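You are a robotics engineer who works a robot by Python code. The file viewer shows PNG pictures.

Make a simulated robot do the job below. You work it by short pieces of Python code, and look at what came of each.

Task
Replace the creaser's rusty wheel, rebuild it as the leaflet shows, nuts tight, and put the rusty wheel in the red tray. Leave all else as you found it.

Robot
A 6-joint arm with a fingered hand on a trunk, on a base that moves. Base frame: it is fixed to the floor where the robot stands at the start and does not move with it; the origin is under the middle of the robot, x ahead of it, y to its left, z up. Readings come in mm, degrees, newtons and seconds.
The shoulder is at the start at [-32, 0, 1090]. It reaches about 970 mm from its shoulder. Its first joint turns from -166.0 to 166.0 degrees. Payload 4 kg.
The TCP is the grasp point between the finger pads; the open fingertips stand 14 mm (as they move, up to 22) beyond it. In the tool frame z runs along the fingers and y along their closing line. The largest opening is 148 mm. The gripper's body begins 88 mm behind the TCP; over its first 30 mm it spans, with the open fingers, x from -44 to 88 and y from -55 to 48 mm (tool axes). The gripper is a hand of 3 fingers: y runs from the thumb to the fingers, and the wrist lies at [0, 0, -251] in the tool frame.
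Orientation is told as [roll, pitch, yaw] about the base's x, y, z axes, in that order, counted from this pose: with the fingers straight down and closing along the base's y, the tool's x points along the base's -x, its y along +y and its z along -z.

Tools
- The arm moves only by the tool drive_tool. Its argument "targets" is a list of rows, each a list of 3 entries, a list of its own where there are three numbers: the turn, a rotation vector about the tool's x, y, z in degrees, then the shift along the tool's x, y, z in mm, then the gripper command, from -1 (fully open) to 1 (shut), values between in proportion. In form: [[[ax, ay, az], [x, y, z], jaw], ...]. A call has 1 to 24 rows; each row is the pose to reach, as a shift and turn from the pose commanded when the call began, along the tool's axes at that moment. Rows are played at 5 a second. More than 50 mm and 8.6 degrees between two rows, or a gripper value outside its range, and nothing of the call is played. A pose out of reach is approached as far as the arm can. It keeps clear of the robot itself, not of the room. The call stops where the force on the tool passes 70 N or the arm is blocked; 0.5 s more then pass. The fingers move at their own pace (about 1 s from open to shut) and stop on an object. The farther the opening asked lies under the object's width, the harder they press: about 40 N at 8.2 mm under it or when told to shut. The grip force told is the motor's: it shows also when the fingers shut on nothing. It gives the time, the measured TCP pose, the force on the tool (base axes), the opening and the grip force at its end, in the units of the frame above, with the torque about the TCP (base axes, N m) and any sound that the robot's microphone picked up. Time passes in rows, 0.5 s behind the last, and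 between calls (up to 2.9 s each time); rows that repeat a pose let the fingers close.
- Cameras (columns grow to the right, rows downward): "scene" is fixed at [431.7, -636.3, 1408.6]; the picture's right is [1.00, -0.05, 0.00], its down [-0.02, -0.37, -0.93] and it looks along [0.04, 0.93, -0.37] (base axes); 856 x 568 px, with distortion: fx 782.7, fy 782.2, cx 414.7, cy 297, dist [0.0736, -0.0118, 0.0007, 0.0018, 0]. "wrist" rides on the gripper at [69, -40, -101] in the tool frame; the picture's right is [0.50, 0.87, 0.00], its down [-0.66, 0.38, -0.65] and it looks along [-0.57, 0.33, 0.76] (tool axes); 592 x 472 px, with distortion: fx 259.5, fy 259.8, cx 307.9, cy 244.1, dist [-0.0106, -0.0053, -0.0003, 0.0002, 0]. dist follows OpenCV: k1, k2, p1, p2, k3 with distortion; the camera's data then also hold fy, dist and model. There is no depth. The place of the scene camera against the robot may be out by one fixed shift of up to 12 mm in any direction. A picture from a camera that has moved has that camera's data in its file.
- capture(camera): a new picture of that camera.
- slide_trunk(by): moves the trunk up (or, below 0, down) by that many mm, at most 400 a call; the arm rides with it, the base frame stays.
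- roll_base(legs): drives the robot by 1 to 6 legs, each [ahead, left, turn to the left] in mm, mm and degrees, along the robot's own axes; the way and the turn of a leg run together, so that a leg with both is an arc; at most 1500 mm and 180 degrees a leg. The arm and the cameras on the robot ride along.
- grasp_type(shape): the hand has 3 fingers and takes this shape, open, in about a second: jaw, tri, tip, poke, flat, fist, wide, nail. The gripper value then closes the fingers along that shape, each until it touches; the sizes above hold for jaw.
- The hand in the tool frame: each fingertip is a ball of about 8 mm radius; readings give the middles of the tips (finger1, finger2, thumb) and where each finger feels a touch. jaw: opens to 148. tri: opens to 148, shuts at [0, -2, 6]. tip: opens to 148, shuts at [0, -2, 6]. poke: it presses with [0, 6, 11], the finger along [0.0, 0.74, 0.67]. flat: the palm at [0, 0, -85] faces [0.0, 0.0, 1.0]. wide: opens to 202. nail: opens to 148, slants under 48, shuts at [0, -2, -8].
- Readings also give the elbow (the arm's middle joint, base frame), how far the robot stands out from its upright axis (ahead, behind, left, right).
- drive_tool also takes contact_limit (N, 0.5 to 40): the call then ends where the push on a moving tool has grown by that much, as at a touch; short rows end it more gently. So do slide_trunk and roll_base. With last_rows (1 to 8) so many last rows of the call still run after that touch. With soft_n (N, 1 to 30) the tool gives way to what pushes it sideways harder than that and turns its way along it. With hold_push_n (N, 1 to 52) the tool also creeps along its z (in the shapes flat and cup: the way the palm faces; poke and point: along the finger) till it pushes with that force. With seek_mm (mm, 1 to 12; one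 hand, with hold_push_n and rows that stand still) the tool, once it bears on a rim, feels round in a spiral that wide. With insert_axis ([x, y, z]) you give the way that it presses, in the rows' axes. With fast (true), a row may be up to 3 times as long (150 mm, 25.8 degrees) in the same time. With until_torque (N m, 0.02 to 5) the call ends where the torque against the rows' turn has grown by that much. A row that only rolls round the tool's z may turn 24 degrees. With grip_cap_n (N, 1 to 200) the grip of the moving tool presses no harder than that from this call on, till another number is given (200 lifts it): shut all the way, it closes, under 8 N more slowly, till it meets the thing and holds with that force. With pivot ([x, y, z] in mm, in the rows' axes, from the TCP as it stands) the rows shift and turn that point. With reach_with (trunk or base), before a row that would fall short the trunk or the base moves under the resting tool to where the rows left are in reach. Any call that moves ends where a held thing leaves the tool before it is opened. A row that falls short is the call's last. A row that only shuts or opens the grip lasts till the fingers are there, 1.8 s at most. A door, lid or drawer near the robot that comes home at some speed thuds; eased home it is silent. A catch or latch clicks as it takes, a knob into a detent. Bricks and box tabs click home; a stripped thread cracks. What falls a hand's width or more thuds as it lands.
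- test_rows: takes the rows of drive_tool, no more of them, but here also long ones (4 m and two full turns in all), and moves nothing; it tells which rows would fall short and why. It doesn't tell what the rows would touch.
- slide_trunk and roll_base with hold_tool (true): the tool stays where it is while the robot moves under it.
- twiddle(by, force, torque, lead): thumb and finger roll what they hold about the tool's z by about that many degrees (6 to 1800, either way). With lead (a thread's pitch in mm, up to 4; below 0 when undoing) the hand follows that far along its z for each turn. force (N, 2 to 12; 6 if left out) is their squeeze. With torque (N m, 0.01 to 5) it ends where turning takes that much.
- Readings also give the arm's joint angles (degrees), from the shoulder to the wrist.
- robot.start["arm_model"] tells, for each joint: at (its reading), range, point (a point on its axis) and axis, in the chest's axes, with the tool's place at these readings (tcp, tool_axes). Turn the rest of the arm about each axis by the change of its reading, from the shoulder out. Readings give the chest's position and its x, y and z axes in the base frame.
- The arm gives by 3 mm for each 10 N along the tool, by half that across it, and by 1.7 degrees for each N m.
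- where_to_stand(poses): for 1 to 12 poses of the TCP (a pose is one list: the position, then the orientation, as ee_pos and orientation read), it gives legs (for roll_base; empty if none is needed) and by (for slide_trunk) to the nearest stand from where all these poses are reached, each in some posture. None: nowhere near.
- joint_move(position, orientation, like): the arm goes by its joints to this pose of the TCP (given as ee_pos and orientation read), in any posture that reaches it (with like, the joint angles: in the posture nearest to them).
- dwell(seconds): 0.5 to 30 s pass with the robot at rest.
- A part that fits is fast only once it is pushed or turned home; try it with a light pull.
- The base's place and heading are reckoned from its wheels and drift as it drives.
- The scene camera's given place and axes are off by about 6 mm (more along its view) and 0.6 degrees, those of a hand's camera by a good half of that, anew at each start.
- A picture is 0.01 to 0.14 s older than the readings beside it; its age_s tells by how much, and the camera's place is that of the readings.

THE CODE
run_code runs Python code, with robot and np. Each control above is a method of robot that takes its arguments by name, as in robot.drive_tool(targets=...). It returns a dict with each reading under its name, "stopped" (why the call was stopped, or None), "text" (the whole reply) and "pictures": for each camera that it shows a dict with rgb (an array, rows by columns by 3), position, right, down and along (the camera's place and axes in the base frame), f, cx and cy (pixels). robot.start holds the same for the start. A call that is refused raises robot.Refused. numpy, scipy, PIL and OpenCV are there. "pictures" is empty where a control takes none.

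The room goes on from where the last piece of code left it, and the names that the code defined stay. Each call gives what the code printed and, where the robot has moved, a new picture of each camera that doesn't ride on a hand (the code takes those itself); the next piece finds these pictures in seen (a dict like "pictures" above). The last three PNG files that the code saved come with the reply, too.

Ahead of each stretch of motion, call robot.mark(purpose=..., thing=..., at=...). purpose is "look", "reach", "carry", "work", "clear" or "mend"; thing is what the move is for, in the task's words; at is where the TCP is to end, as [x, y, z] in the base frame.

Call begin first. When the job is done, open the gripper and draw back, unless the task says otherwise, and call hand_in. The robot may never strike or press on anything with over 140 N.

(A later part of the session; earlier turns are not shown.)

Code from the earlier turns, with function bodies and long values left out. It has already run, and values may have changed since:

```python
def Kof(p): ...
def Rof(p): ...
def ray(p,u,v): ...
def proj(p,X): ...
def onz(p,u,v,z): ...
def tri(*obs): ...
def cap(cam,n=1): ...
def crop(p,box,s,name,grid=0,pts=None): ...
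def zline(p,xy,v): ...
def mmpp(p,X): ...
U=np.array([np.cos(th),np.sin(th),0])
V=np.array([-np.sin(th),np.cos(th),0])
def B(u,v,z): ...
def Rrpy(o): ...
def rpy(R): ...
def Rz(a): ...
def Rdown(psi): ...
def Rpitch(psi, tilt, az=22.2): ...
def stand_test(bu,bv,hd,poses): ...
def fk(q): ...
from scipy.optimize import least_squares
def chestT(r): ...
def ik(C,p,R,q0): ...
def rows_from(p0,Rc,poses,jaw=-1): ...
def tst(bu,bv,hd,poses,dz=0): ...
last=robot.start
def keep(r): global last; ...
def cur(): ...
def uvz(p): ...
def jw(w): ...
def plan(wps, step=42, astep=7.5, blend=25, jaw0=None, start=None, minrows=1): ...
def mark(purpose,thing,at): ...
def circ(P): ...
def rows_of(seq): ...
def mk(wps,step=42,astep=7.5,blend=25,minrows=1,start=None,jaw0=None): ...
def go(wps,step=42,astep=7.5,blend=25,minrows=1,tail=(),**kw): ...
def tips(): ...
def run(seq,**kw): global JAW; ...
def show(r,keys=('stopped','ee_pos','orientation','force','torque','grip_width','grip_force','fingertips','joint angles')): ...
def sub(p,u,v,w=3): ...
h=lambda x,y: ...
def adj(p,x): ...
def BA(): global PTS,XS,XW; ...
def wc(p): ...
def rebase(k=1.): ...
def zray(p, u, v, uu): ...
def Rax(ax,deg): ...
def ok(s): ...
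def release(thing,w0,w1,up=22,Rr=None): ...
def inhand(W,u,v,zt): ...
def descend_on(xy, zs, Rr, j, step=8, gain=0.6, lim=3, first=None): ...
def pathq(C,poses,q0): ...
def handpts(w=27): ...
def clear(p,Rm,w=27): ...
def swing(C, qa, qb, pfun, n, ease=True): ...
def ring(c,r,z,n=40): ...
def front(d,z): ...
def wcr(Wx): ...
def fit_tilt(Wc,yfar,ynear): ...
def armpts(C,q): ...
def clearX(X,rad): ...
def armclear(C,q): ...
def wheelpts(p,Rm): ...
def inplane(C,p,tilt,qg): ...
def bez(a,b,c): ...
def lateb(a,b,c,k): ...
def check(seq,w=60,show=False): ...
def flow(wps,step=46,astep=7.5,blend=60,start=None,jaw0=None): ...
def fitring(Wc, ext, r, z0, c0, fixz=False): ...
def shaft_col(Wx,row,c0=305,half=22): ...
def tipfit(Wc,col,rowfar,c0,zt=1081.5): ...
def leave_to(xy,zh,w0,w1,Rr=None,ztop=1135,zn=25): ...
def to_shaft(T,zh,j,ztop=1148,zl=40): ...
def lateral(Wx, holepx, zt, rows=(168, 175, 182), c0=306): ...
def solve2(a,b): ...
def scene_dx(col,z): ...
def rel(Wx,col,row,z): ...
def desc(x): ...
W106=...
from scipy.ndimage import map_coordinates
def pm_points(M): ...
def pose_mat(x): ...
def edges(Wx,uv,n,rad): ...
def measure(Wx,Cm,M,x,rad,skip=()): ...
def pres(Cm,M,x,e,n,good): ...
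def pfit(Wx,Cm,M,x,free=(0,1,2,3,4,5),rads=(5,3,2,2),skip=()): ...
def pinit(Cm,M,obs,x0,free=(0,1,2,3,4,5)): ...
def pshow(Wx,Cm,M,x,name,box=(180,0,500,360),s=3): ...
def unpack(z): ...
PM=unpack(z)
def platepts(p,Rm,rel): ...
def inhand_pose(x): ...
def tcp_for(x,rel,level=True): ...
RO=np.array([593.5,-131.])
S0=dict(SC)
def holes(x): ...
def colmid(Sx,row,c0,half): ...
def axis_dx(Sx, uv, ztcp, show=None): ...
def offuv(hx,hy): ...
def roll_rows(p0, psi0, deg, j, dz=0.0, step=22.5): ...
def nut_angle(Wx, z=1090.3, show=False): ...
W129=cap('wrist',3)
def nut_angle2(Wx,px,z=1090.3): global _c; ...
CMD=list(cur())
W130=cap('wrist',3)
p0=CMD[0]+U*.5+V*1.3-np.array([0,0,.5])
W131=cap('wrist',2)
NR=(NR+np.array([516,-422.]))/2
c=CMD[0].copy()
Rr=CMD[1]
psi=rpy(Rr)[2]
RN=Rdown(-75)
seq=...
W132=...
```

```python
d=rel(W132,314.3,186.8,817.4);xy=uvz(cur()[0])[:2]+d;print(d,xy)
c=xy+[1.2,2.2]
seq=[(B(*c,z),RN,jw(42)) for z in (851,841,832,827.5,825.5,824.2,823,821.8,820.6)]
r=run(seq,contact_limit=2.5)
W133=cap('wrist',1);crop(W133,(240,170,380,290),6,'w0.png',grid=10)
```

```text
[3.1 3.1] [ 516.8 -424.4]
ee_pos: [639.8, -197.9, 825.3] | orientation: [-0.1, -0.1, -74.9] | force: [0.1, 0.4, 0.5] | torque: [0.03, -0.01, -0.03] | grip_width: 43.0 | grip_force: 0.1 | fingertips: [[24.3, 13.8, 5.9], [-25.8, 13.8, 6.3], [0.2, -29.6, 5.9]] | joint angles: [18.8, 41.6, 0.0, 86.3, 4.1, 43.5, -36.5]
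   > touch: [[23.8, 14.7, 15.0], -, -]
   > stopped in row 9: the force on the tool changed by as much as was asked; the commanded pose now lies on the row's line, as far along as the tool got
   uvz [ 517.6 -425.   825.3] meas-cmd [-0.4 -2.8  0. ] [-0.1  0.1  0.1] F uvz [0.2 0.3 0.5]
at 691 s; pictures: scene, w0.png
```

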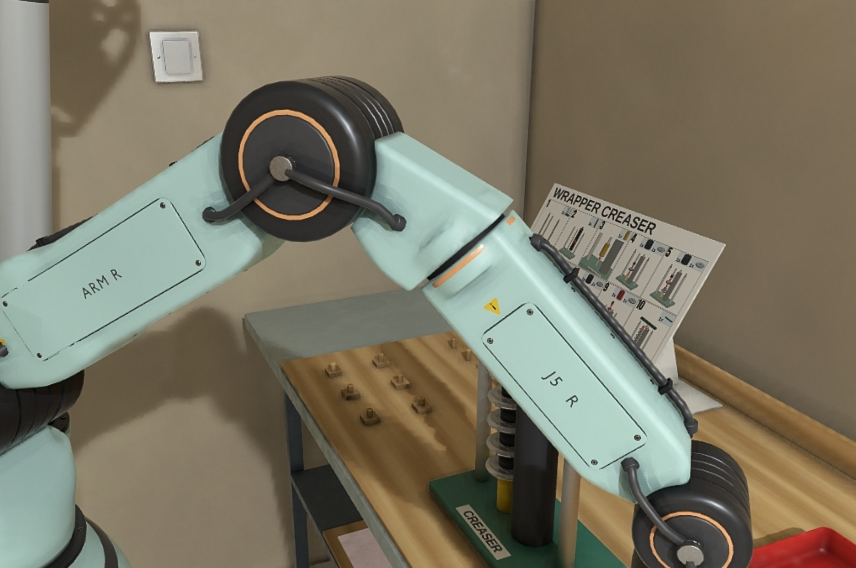

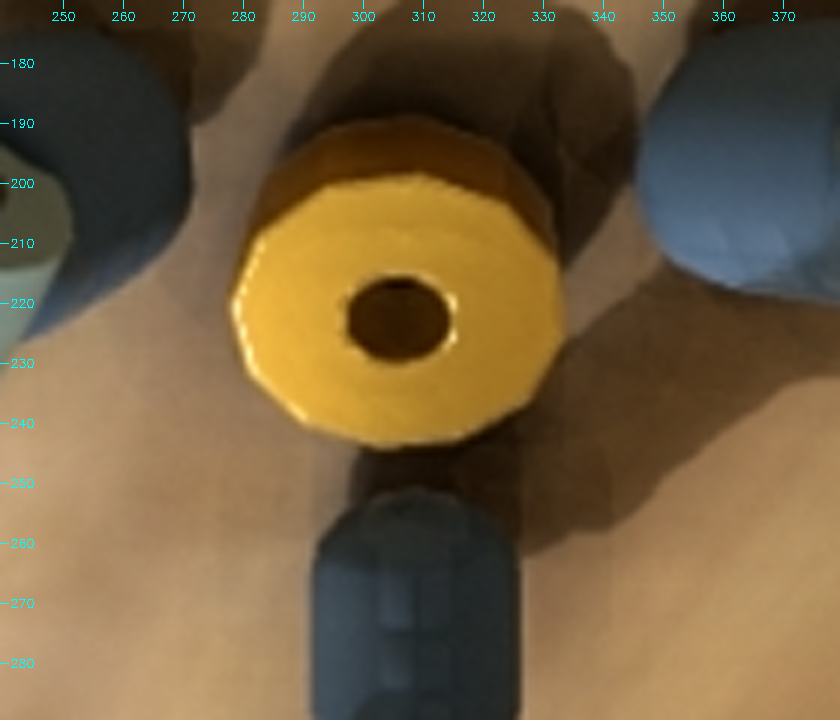

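```python
c=CMD[0].copy()-U*1.2+V*.6
r=run([(c,RN,jw(32)),(c-[0,0,.5],RN,1.),(c-[0,0,.5],RN,1.),(c-[0,0,.5],RN,1.)],grip_cap_n=10)
W134=cap('wrist',1);crop(W134,(240,170,380,290),5,'w0.png',grid=10)
RSC=np.array([592.6,-198.4])
if last['grip_force']>7 and last['grip_width']>20:
    mark('carry','right nut',B(*RSC,1102))
    r=run([(c+[0,0,z],RN,1.) for z in (5,14,30)])
    W135=cap('wrist',2);crop(W135,(240,170,380,290),6,'w.png',grid=10)
```

```text
ee_pos: [636.9, -199.3, 825.2] | orientation: [-0.1, 0.0, -74.9] | force: [1.1, 0.4, 0.7] | torque: [-0.01, 0.04, 0.0] | grip_width: 20.9 | grip_force: 6.6 | fingertips: [[17.8, 10.9, 6.5], [-15.2, 9.0, 5.3], [0.2, -18.3, 5.9]] | joint angles: [18.9, 41.4, 0.0, 86.8, 4.2, 43.3, -36.7]
   > mean force: [0.01, 0.48, 0.55]
   > touch: [[13.6, 7.5, 6.1], [-9.6, 8.1, 5.8], [1.5, -12.9, 7.2]]
   uvz [ 514.4 -425.2  825.2] meas-cmd [-2.4 -3.6  0.4] [-0.   0.1  0.1] F uvz [ 1.2 -0.   0.7]
at 692 s; pictures: scene, w0.png
```

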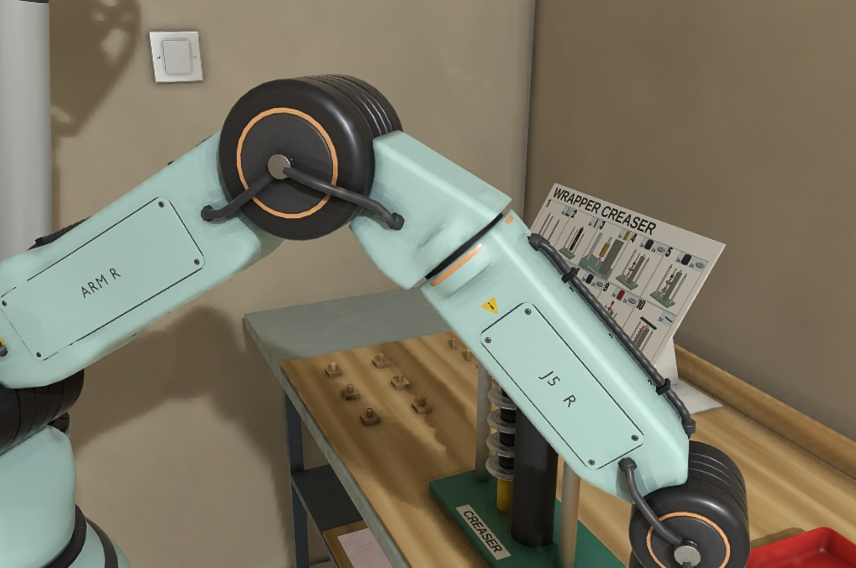

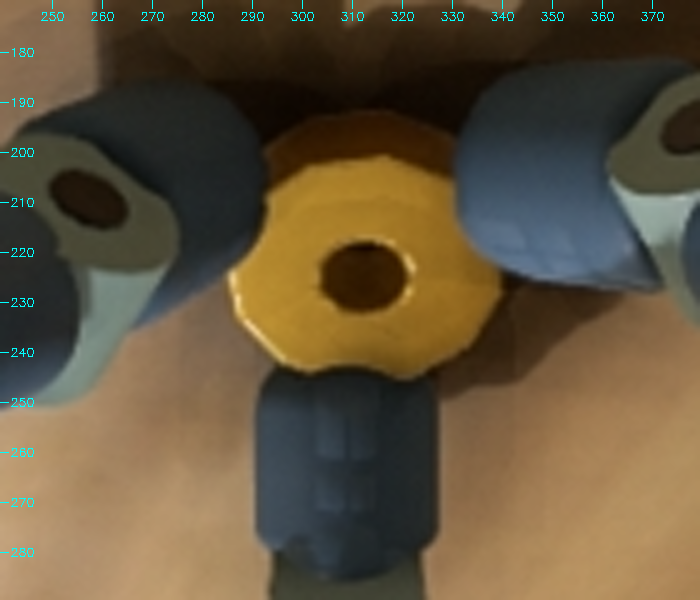

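```python
mark('carry','right nut',B(*RSC,1102))
r=run([(c+[0,0,z],RN,1.) for z in (3,14,30)])
W135=cap('wrist',2);crop(W135,(240,170,380,290),6,'w.png',grid=10)
```

```text
ee_pos: [635.7, -198.3, 852.8] | orientation: [-0.1, -0.1, -74.9] | force: [0.1, 1.3, -0.7] | torque: [0.03, 0.0, -0.02] | grip_width: 21.2 | grip_force: 6.7 | fingertips: [[17.4, 9.6, 6.1], [-15.4, 9.0, 5.0], [0.2, -18.3, 5.9]] | joint angles: [19.0, 38.3, 0.0, 87.2, 4.0, 45.9, -36.6]
   > touch: [[13.6, 8.5, 5.9], [-9.9, 8.8, 5.1], [1.0, -11.5, 6.0]]
   uvz [ 513.7 -423.8  852.8] meas-cmd [-3.2 -2.2 -2.5] [-0.1  0.1  0.1] F uvz [ 0.6  1.2 -0.7]
at 693 s; pictures: scene, w.png
```

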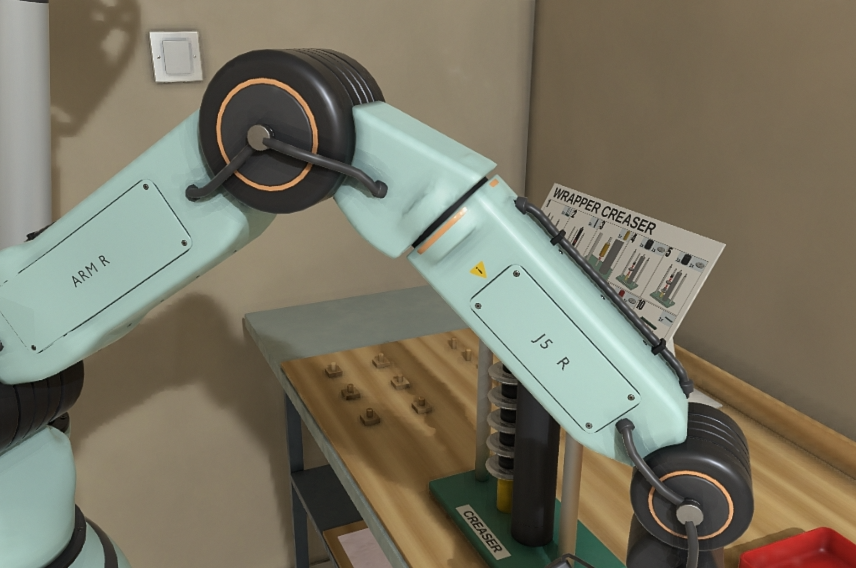

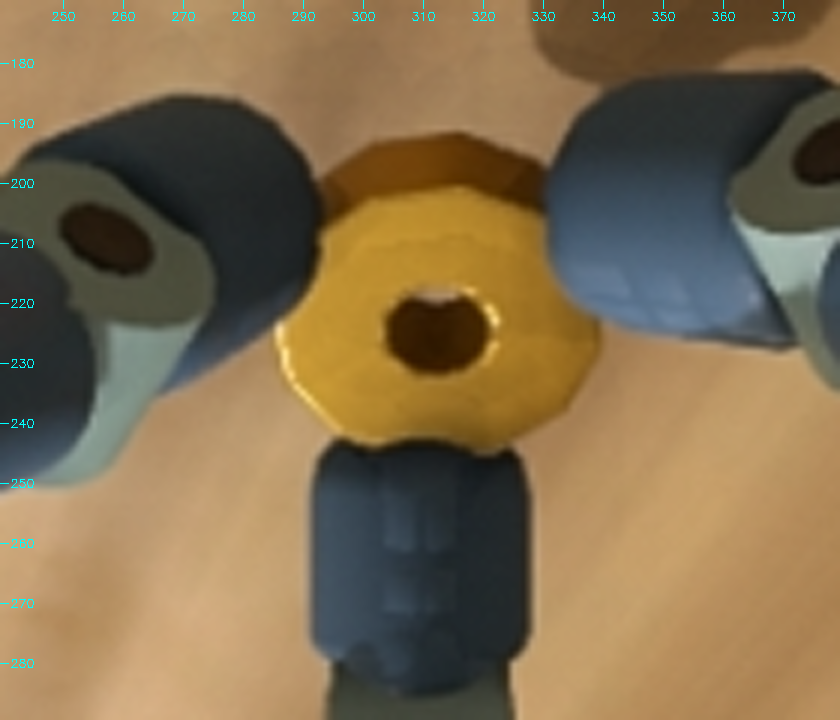

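```python
CMD[0]=CMD[0]+B(-1.6,-1.5,-1.)
hn=inhand(W135,312.5,224.5,6.);offn=uvz(RN@np.array([hn[0],hn[1],0]))[:2];print(hn,offn)
T=RSC-offn
seq=flow([(B(520,-400,980),RN,1.),(B(560,-290,1132),RN,1.),(B(*T,1138),RN,1.),(B(*T,1114.5),RN,1.)],step=38,blend=45)
if check(seq)>2 and ok(seq):
    r=run(seq)
    W136=cap('wrist',2);Wc=wcr(W136)
    xm=pfit(W136,Wc,PM,[593.3,-105.5,1082,0,0,-.6],free=(0,1,2,5),rads=(6,4,3,2),skip=('h0','h2','h3'));pshow(W136,Wc,PM,xm,'w.png',box=(230,0,480,300),s=4)
    S45=cap('scene',6);crop(S45,(545,295,620,370),13,'s.png',grid=5)
    crop(S45,(465,268,515,302),16,'s1.png',grid=5)
```

```text
[0.7 3.2 6. ] [3.3 0.3]
rows 13 least clearance 6.0 ik err 0.0 end q [-6. 15.  0. 81. -1. 75. -9.]
ee_pos: [622.5, 38.5, 1111.5] | orientation: [-0.2, -0.1, -74.9] | force: [0.0, 0.0, 0.1] | torque: [0.01, -0.02, 0.02] | grip_width: 22.3 | grip_force: 9.4 | fingertips: [[17.4, 9.6, 6.1], [-15.4, 9.0, 5.0], [-0.3, -16.1, 5.6]] | joint angles: [-6.4, 15.3, 0.0, 80.5, -1.2, 75.2, -8.3]
   > touch: [[12.9, 8.1, 6.2], [-9.5, 8.2, 4.7], [1.1, -11.9, 6.1]]
   uvz [ 590.9 -199.6 1111.5] meas-cmd [ 1.6 -0.9 -3. ] [-0.1  0.2  0.1] F uvz [0.  0.  0.1]
fit [592.69, -109.24, 1081.32, 0.0, 0.0, -0.87] n 34 median res 0.11
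at 696 s; pictures: scene, w.png, s.png, s1.png
```

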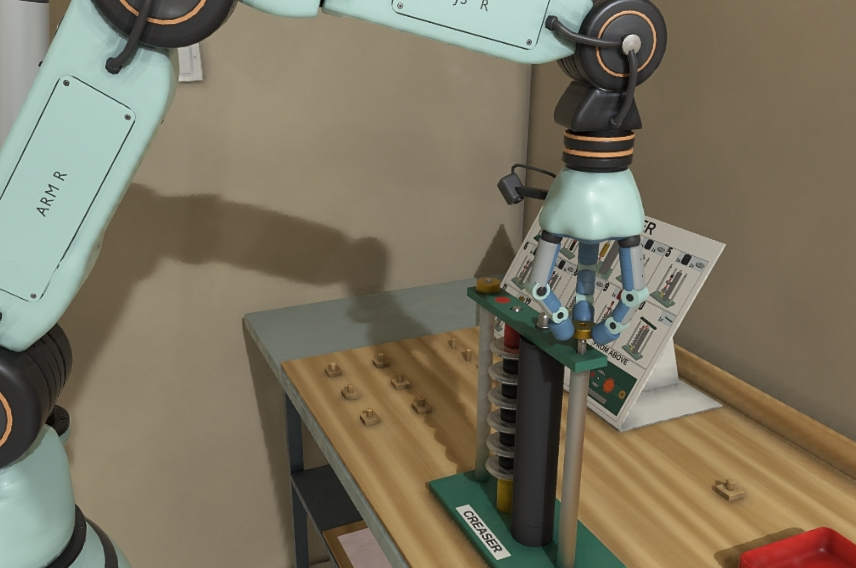

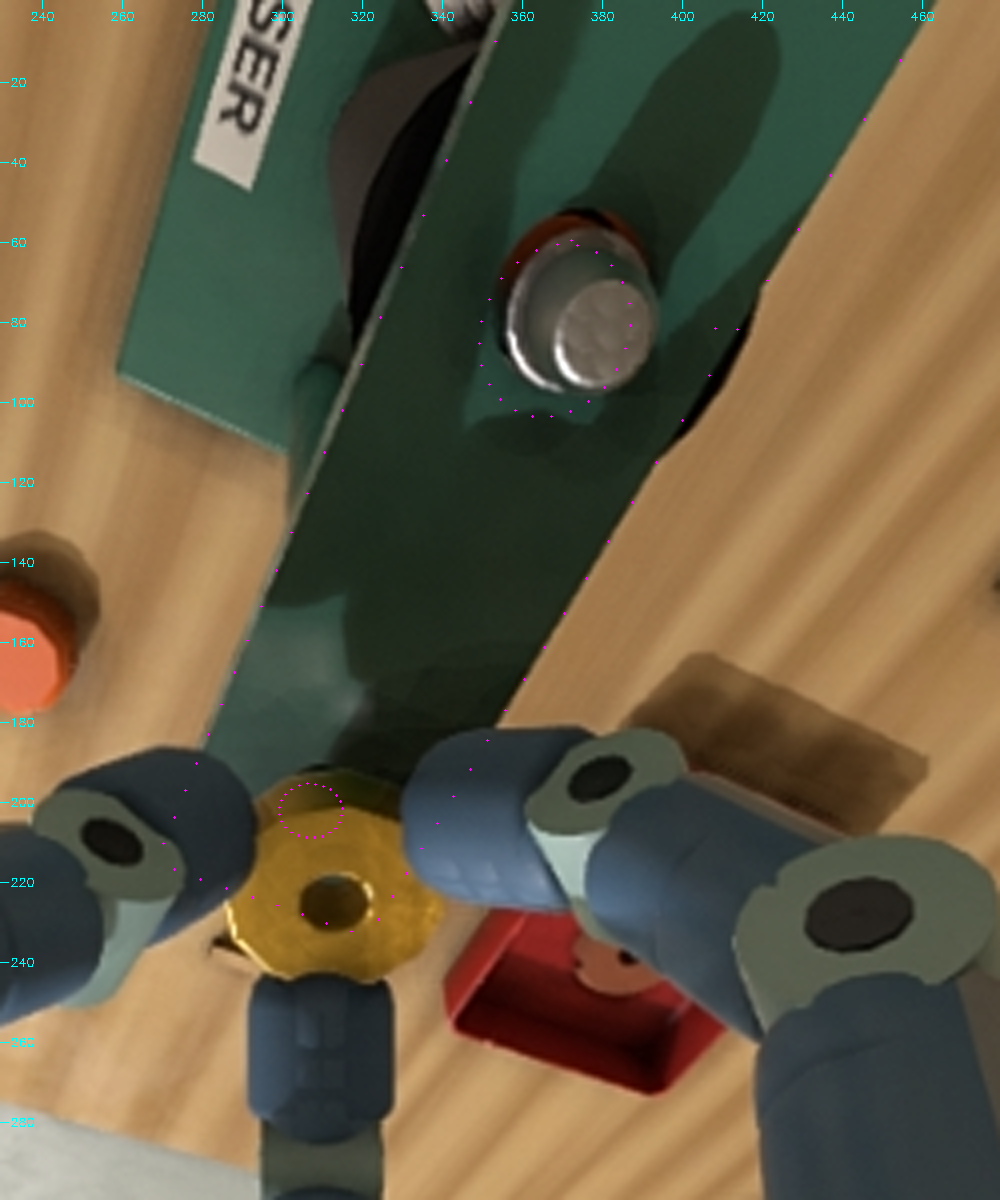

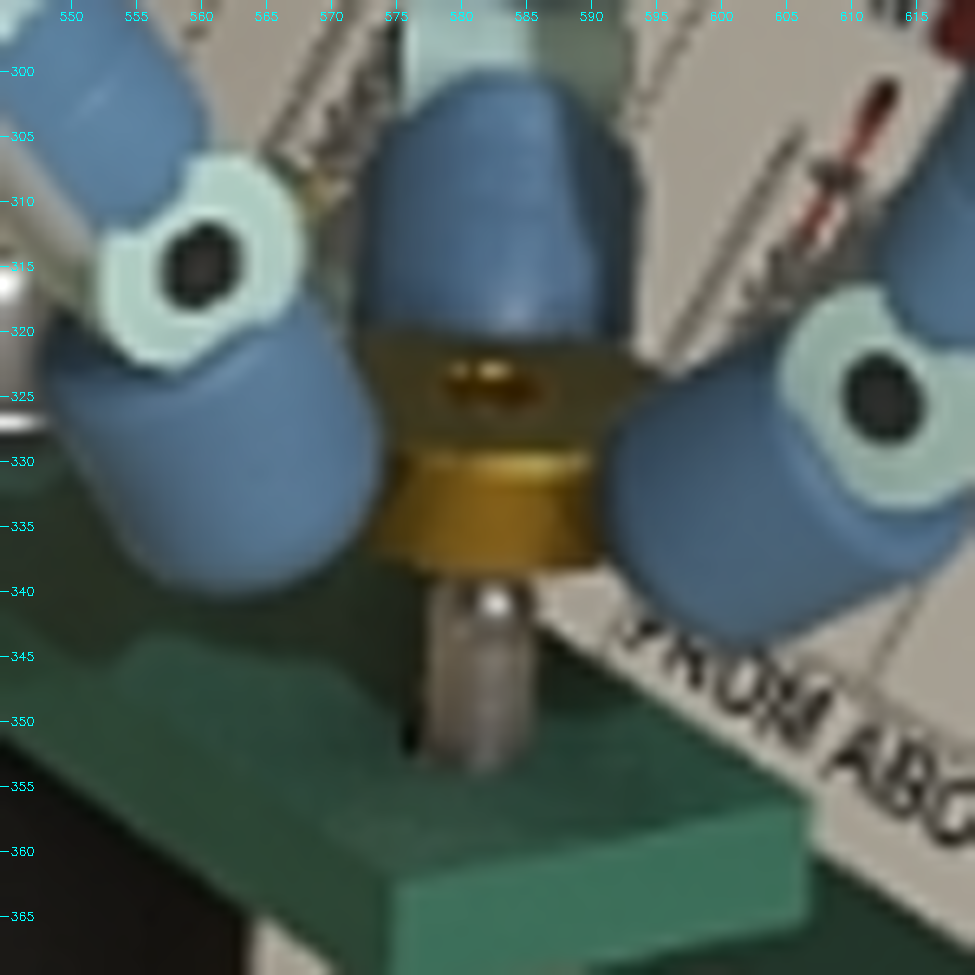

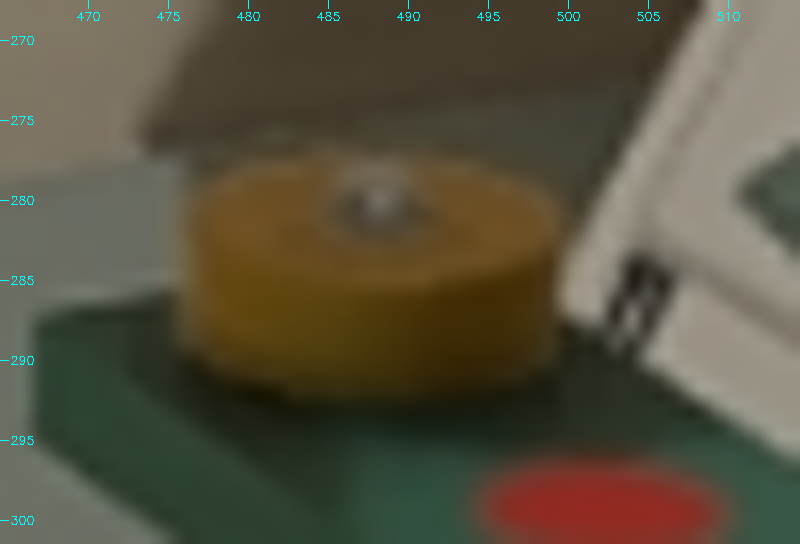

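```python
def inhand(W,u,v,zt):
    p,Rm=cur();o,d=ray(wcr(W),u,v);o=Rm.T@(o-p);d=Rm.T@d;return o+d*(zt-o[2])/d[2]
crop(W136,(280,185,350,255),12,'w0.png',grid=5)
xm=pfit(W136,Wc,PM,[592.7,-106,1081.3,0,0,-.8],free=(0,1,2,5),rads=(3,2,2),skip=('h0','h1','h3','h4','end1','end-1'))
pts=np.vstack([ring(RO,7.7,1081.3,24),ring(RO,5,1094.5,24)])
P,N,G=pm_points(PM);Rm_,t=pose_mat(xm)
crop(W136,(335,40,415,115),11,'w.png',grid=5,pts=proj(Wc,P@Rm_.T+t))
print('stub top',uvz(onz(Wc,380,83,1094.5)))
hn=inhand(W136,313,225,6.);p,Rm=cur();print(hn,'nut',uvz(p+Rm@hn),'hole',holes(xm)[3])
```

```text
fit [592.75, -106.0, 1081.33, 0.0, 0.0, -0.86] n 50 median res 0.15
stub top [ 593.3 -132.3 1094.5]
[1.1 2.5 6. ] nut [ 593.5 -198.8 1105.5] hole [ 591.4 -198.1 1071.3]
at 696 s; pictures: w0.png, w.png
```

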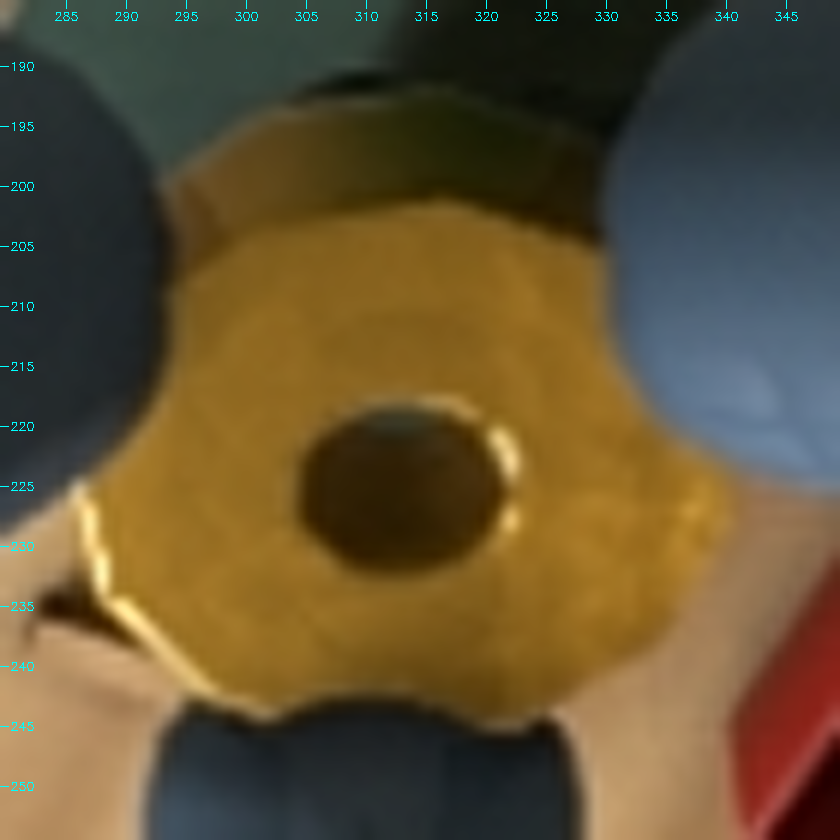

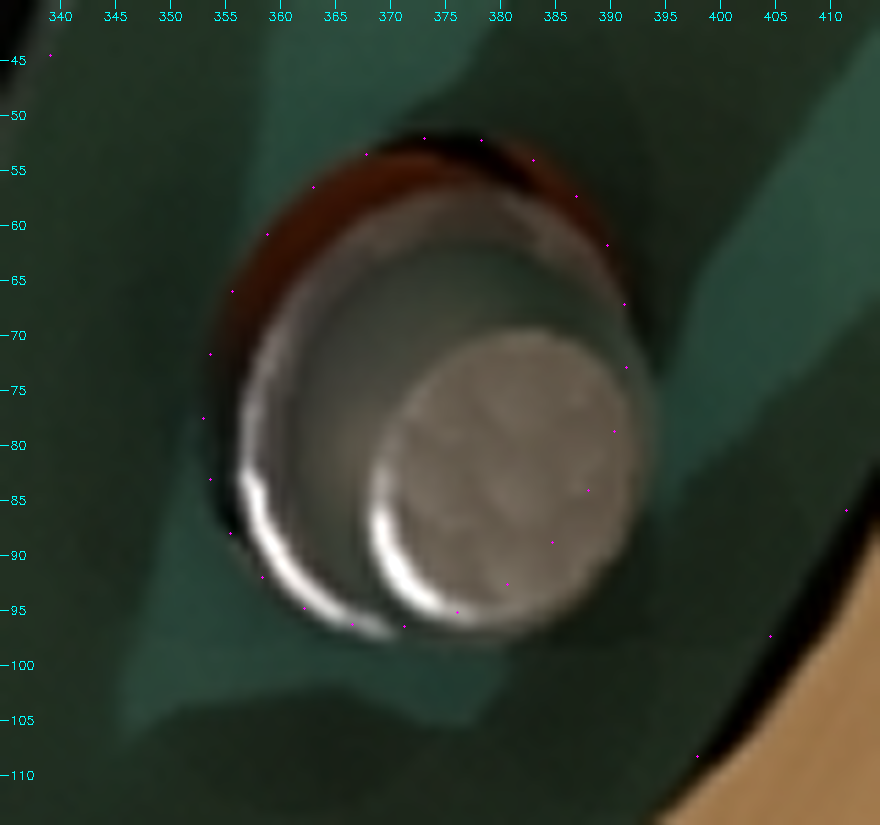

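```python
c=uvz(CMD[0])[:2]+[-.6,-2.0]
r=run([(B(*c,1113.5),RN,1.),(B(*c,1112),RN,1.)])
W137=cap('wrist',2);Wc=wcr(W137)
xm=pfit(W137,Wc,PM,[592.7,-106,1081.3,0,0,-.8],free=(0,2,5),rads=(4,3,2),skip=('h0','h1','h2','h3','h4','end1','end-1'))
P,N,G=pm_points(PM);Rm_,t=pose_mat(xm)
crop(W137,(280,40,410,255),5,'w.png',grid=10,pts=proj(Wc,P@Rm_.T+t))
hn=inhand(W137,313,225,5.);p,Rm=cur();print(hn,'nut',uvz(p+Rm@hn),'hole',holes(xm)[3],'stub?')
S46=cap('scene',6);crop(S46,(560,310,605,360),20,'s.png',grid=5)
```

```text
ee_pos: [621.9, 37.5, 1110.6] | orientation: [-0.2, -0.1, -74.9] | force: [0.0, -0.5, 0.1] | torque: [0.0, -0.02, 0.01] | grip_width: 22.3 | grip_force: 9.4 | fingertips: [[17.4, 9.6, 6.1], [-15.4, 9.0, 5.0], [-0.3, -16.1, 5.6]] | joint angles: [-6.1, 15.3, 0.0, 80.9, -1.1, 74.9, -8.6]
   > touch: [[13.2, 8.5, 5.0], [-9.8, 8.1, 5.2], [0.5, -12.5, 6.2]]
   uvz [ 590.  -200.3 1110.6] meas-cmd [ 1.2  0.4 -1.4] [-0.1  0.2  0.1] F uvz [-0.2 -0.5  0.1]
fit [592.66, -106.0, 1082.29, 0.0, 0.0, -0.82] n 33 median res 0.12
[1.8 2.2 5. ] nut [ 592.3 -198.8 1105.6] hole [ 591.4 -198.1 1072.3] stub?
at 697 s; pictures: scene, w.png, s.png
```

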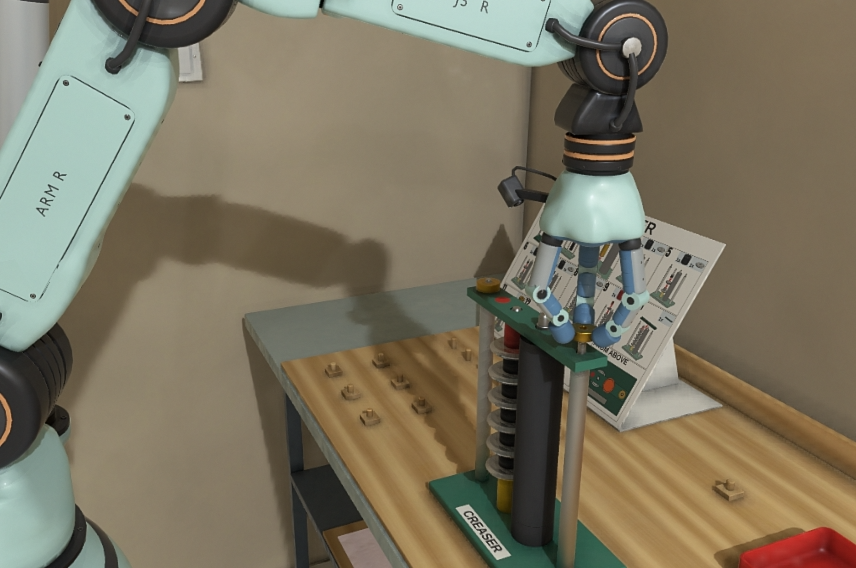

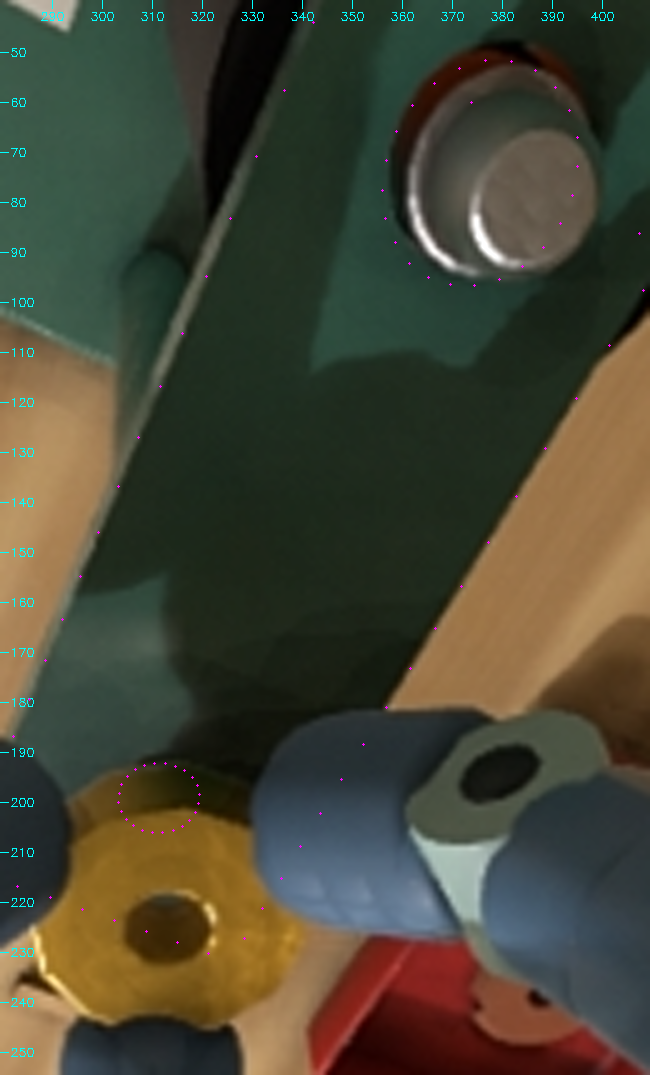

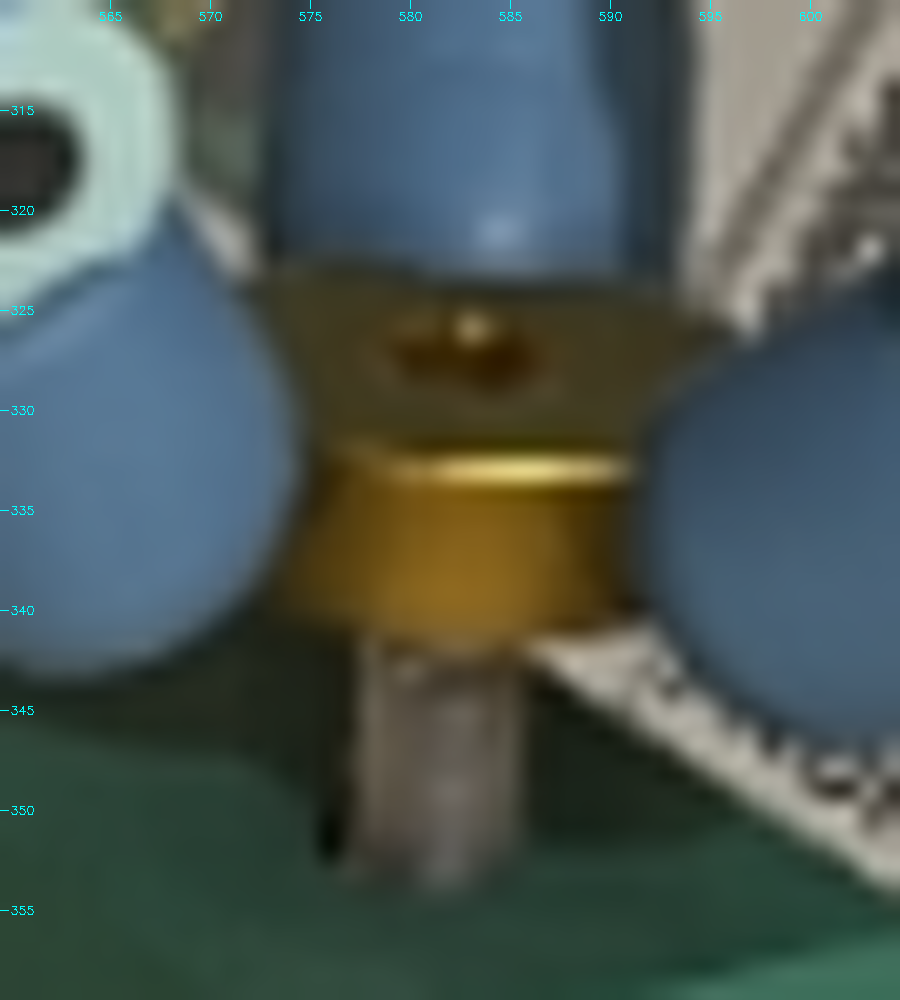

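```python
c=uvz(CMD[0])[:2];z0=CMD[0][2]
seq=[(B(*c,z0-d),RN,1.) for d in (1,2.1,3.2,4.4,5.8,7.2,8.4,9.4,10.2,11,11.7,12.4)]
r=run(seq,contact_limit=2.5)
W138=cap('wrist',2);crop(W138,(270,180,350,260),10,'w.png',grid=10)
S47=cap('scene',4);crop(S47,(560,315,605,365),16,'s.png',grid=5);print(last["joints allow a turn about the tool's z of"])
```

```text
ee_pos: [621.4, 37.3, 1101.2] | orientation: [-0.1, 0.0, -74.9] | force: [0.5, 2.8, -0.7] | torque: [0.02, 0.02, 0.04] | grip_width: 21.4 | grip_force: 9.5 | fingertips: [[18.0, 11.6, 6.3], [-15.3, 9.9, 4.9], [-0.3, -16.1, 5.6]] | joint angles: [-6.1, 15.5, 0.0, 82.1, -1.0, 73.4, -8.7]
   > touch: [[12.3, 7.9, 6.5], [-10.5, 8.2, 4.8], [1.3, -10.7, 5.7]]
   > stopped in row 10: the force on the tool changed by as much as was asked; the commanded pose now lies on the row's line, as far along as the tool got
   uvz [ 589.4 -200.3 1101.2] meas-cmd [0.7 0.4 0. ] [-0.   0.1  0.1] F uvz [ 1.5  2.4 -0.7]
[180.0, -160.0]
at 700 s; pictures: scene, w.png, s.png
```

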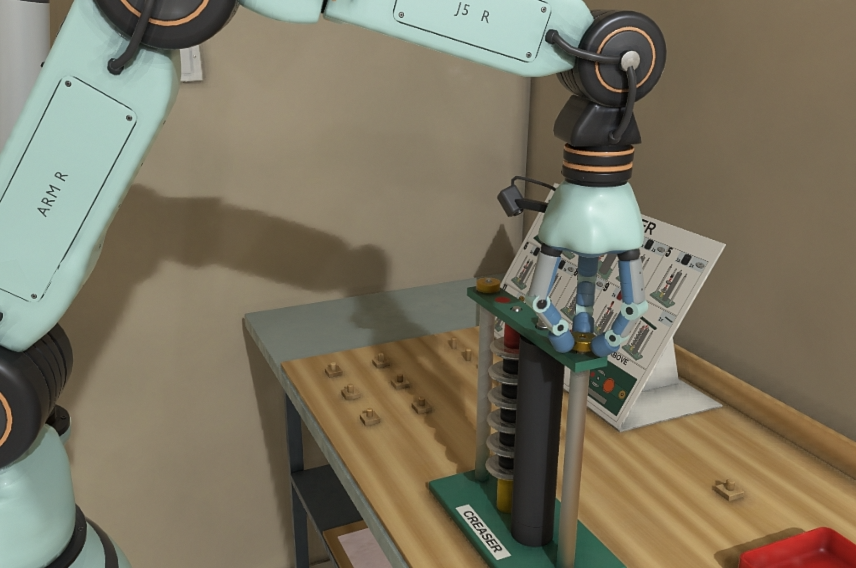

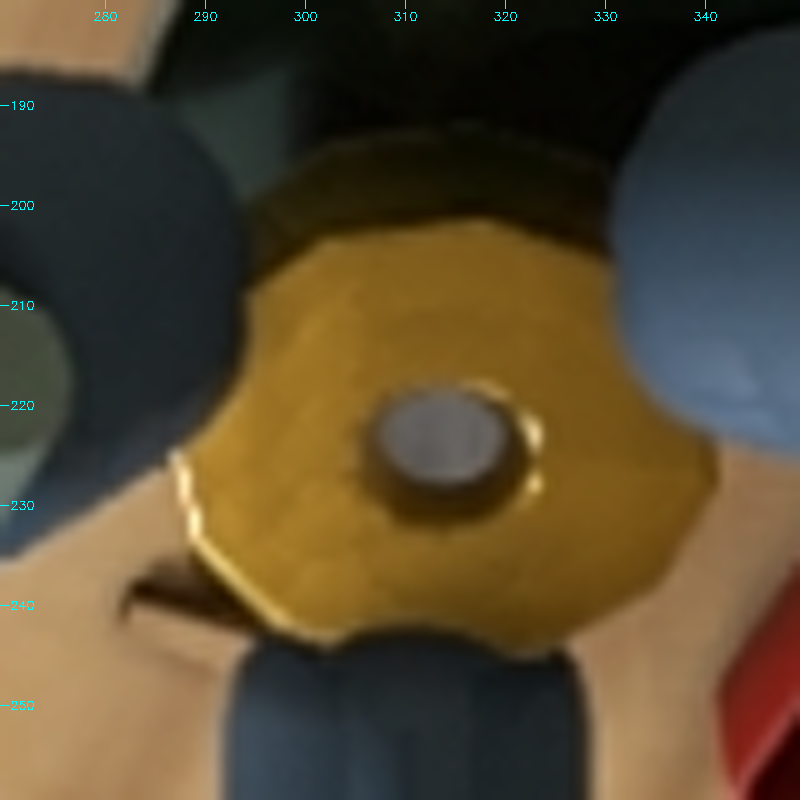

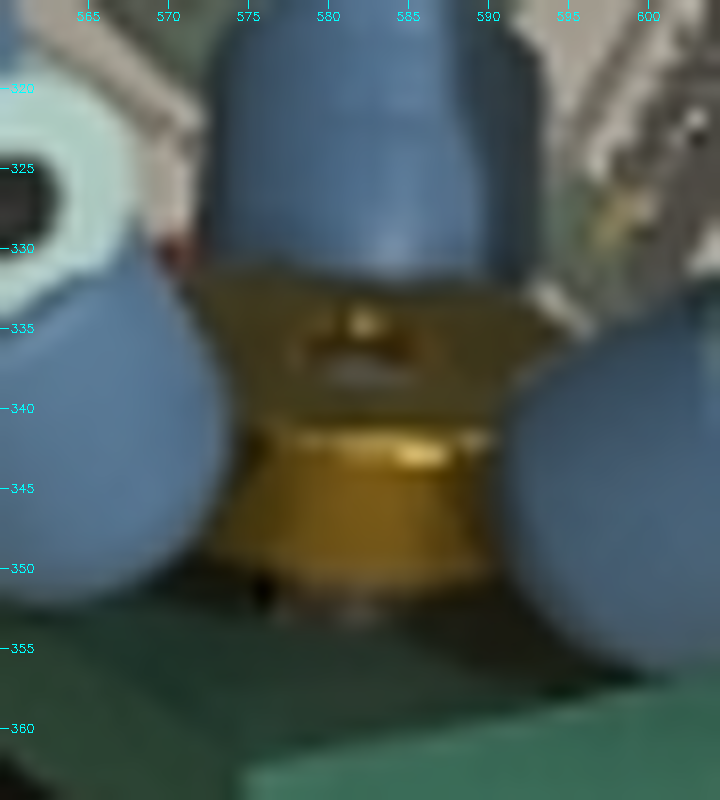

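```python
hn=inhand(W138,313.8,225,5.);print(hn)
mark('work','right nut',B(*RSC,1096))
piv=np.array([hn[0]-.3,hn[1]-.3,0]);R0c=CMD[1].copy();cen=CMD[0]+R0c@piv;psi=rpy(R0c)[2]
deg=168;n=12
rows=[[[0,0,deg*k/n],[0,0,.9*k/n],1.] for k in range(1,n+1)]
r=keep(robot.drive_tool(targets=rows,pivot=[float(x) for x in piv],until_torque=.2))
Rn=Rdown(psi-deg);CMD=[cen-Rn@piv-np.array([0,0,.9]),Rn];print(uvz(cur()[0]),uvz(cur()[0]-CMD[0]))
W139=cap('wrist',1);crop(W139,(270,180,350,260),8,'w0.png',grid=10)
if not r['stopped']:
    psi-=deg;p1=cen-np.array([0,0,.3]);p0=CMD[0].copy()
    seq=[(p0,Rn,jw(34)),(p1,Rn,jw(36))]+roll_rows(p1,psi,-322,jw(36),step=23.5)
    r=run(seq);psi+=322
    W140=cap('wrist',2);crop(W140,(270,180,350,260),10,'w.png',grid=10)
    S48=cap('scene',4);crop(S48,(560,315,605,365),16,'s.png',grid=5);print(last["joints allow a turn about the tool's z of"])
```

```text
[1.8 2.5 5. ]
ee_pos: [624.9, 41.7, 1099.9] | orientation: [0.3, 0.1, 117.0] | force: [-2.2, -0.1, -0.6] | torque: [0.02, 0.02, 0.03] | grip_width: 22.6 | grip_force: 10.1 | fingertips: [[17.6, 10.7, 5.1], [-16.5, 10.0, 5.6], [-0.3, -17.1, 4.7]] | joint angles: [-6.6, 16.3, 0.0, 81.1, -1.2, 73.9, 160.0]
   > touch: [[11.7, 7.5, 4.8], [-11.0, 8.2, 5.7], [0.7, -11.6, 4.4]]
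[ 594.3 -197.5 1099.9] [ 1.3  0.4 -0.4]
ee_pos: [624.2, 38.3, 1100.7] | orientation: [0.2, 0.3, 79.2] | force: [0.1, -0.2, -0.1] | torque: [0.0, 0.03, 0.02] | grip_width: 36.7 | grip_force: 0.1 | fingertips: [[22.1, 14.2, 5.9], [-22.7, 13.0, 6.3], [-0.3, -26.6, 6.1]] | joint angles: [-6.2, 16.1, 0.0, 81.3, -1.2, 73.9, -162.7]
   uvz [ 592.4 -200.4 1100.7] meas-cmd [ 1.4 -0.9 -0.2] [-0.3  0.3  0.2] F uvz [ 0.  -0.2 -0.1]
[330.0, -10.0]
at 707 s; pictures: scene, w0.png, w.png, s.png
```

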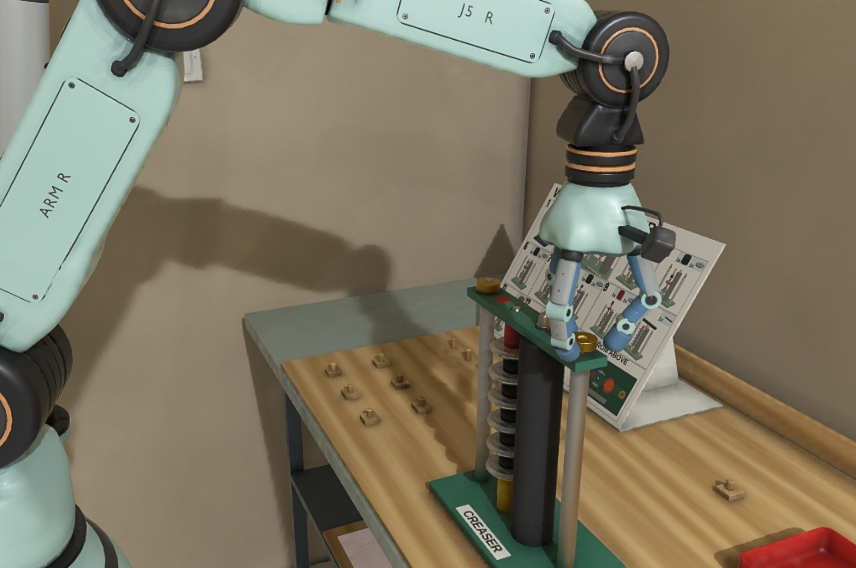

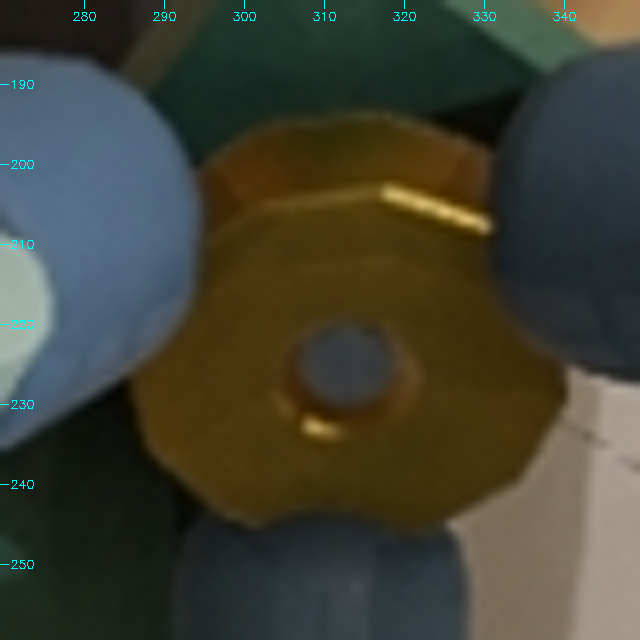

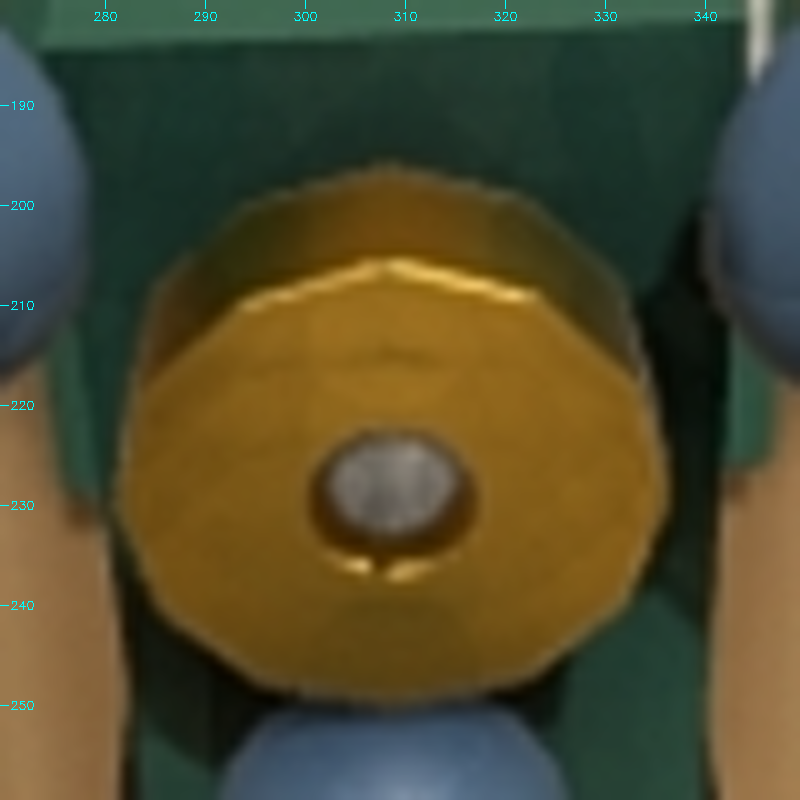

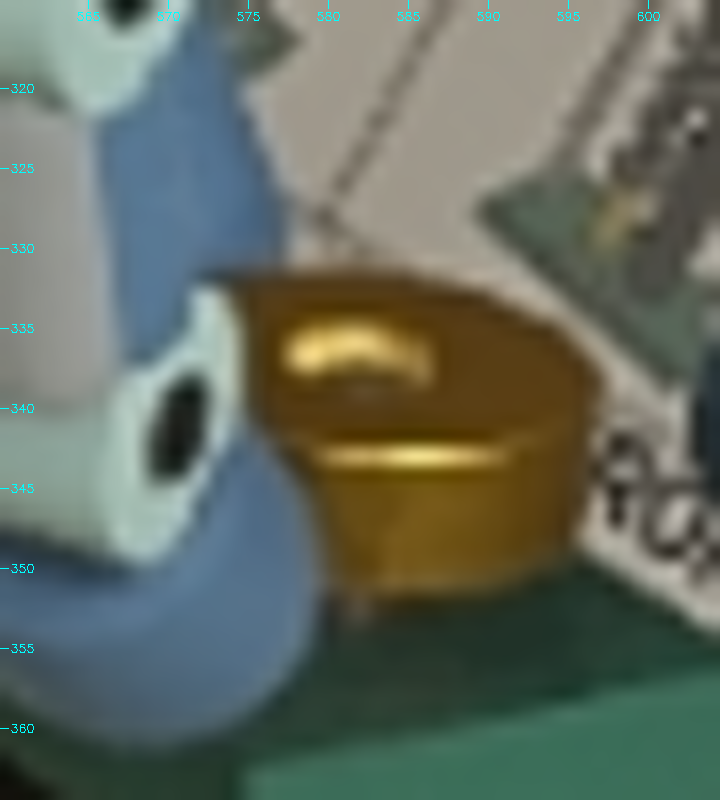

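```python
PC=CMD[0]+V*1.9;PSI0=psi;turned=168
def stroke(deg=322,cap_=10,tq=.2):
    global PC,turned
    Rr=Rdown(PSI0);y0=last['joint angles'][6]
    seq=[(PC,Rr,jw(33)),(PC,Rr,1.),(PC,Rr,1.)]+roll_rows(PC,PSI0,deg,1.,dz=-1.25*deg/360,step=23)
    r=run(seq,grip_cap_n=cap_,until_torque=tq);turned+=last['joint angles'][6]-y0;print('turned in all',round(turned))
    if not r['stopped']: PC=PC-[0,0,1.25*deg/360]
    return r
def windback(deg=322,up=.8):
    Rn=Rdown(PSI0-deg);p1=PC+[0,0,up]
    return run([(PC,Rn,jw(34)),(p1,Rn,jw(36))]+roll_rows(p1,PSI0-deg,-deg,jw(36),step=23))
r=stroke()
W141=cap('wrist',1);crop(W141,(270,180,350,260),8,'w0.png',grid=10)
if not r['stopped']:
    r=windback()
    W142=cap('wrist',2);crop(W142,(270,180,350,260),8,'w.png',grid=10)
    S49=cap('scene',4);crop(S49,(560,315,605,365),14,'s.png',grid=5)
```

```text
ee_pos: [623.1, 39.7, 1099.3] | orientation: [0.1, -0.1, 117.2] | force: [-1.2, -2.4, 0.1] | torque: [0.01, 0.0, 0.02] | grip_width: 23.4 | grip_force: 9.9 | fingertips: [[16.4, 8.8, 5.8], [-15.8, 9.5, 5.1], [-0.4, -19.3, 6.1]] | joint angles: [-6.4, 15.9, 0.0, 81.8, -1.1, 73.4, 159.7]
   > touch: [[12.5, 6.0, 6.0], [-10.2, 7.5, 5.2], [1.4, -14.0, 6.0]]
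   uvz [ 591.9 -198.7 1099.3] meas-cmd [ 0.9 -1.1 -0.5] [0.  0.1 0.2] F uvz [-2.  -1.8  0.1]
turned in all 490
ee_pos: [624.0, 40.3, 1100.4] | orientation: [0.3, 0.2, 79.2] | force: [0.3, 0.9, 0.4] | torque: [0.04, 0.01, 0.0] | grip_width: 34.7 | grip_force: 0.0 | fingertips: [[22.1, 13.4, 5.6], [-21.7, 13.1, 6.4], [-0.2, -26.1, 6.4]] | joint angles: [-6.4, 16.0, 0.0, 81.4, -1.1, 73.9, -162.4]
   uvz [ 593.  -198.5 1100.4] meas-cmd [ 1.9 -0.9 -0.2] [-0.1  0.3  0.2] F uvz [0.6 0.7 0.4]
at 715 s; pictures: scene, w0.png, w.png, s.png
```

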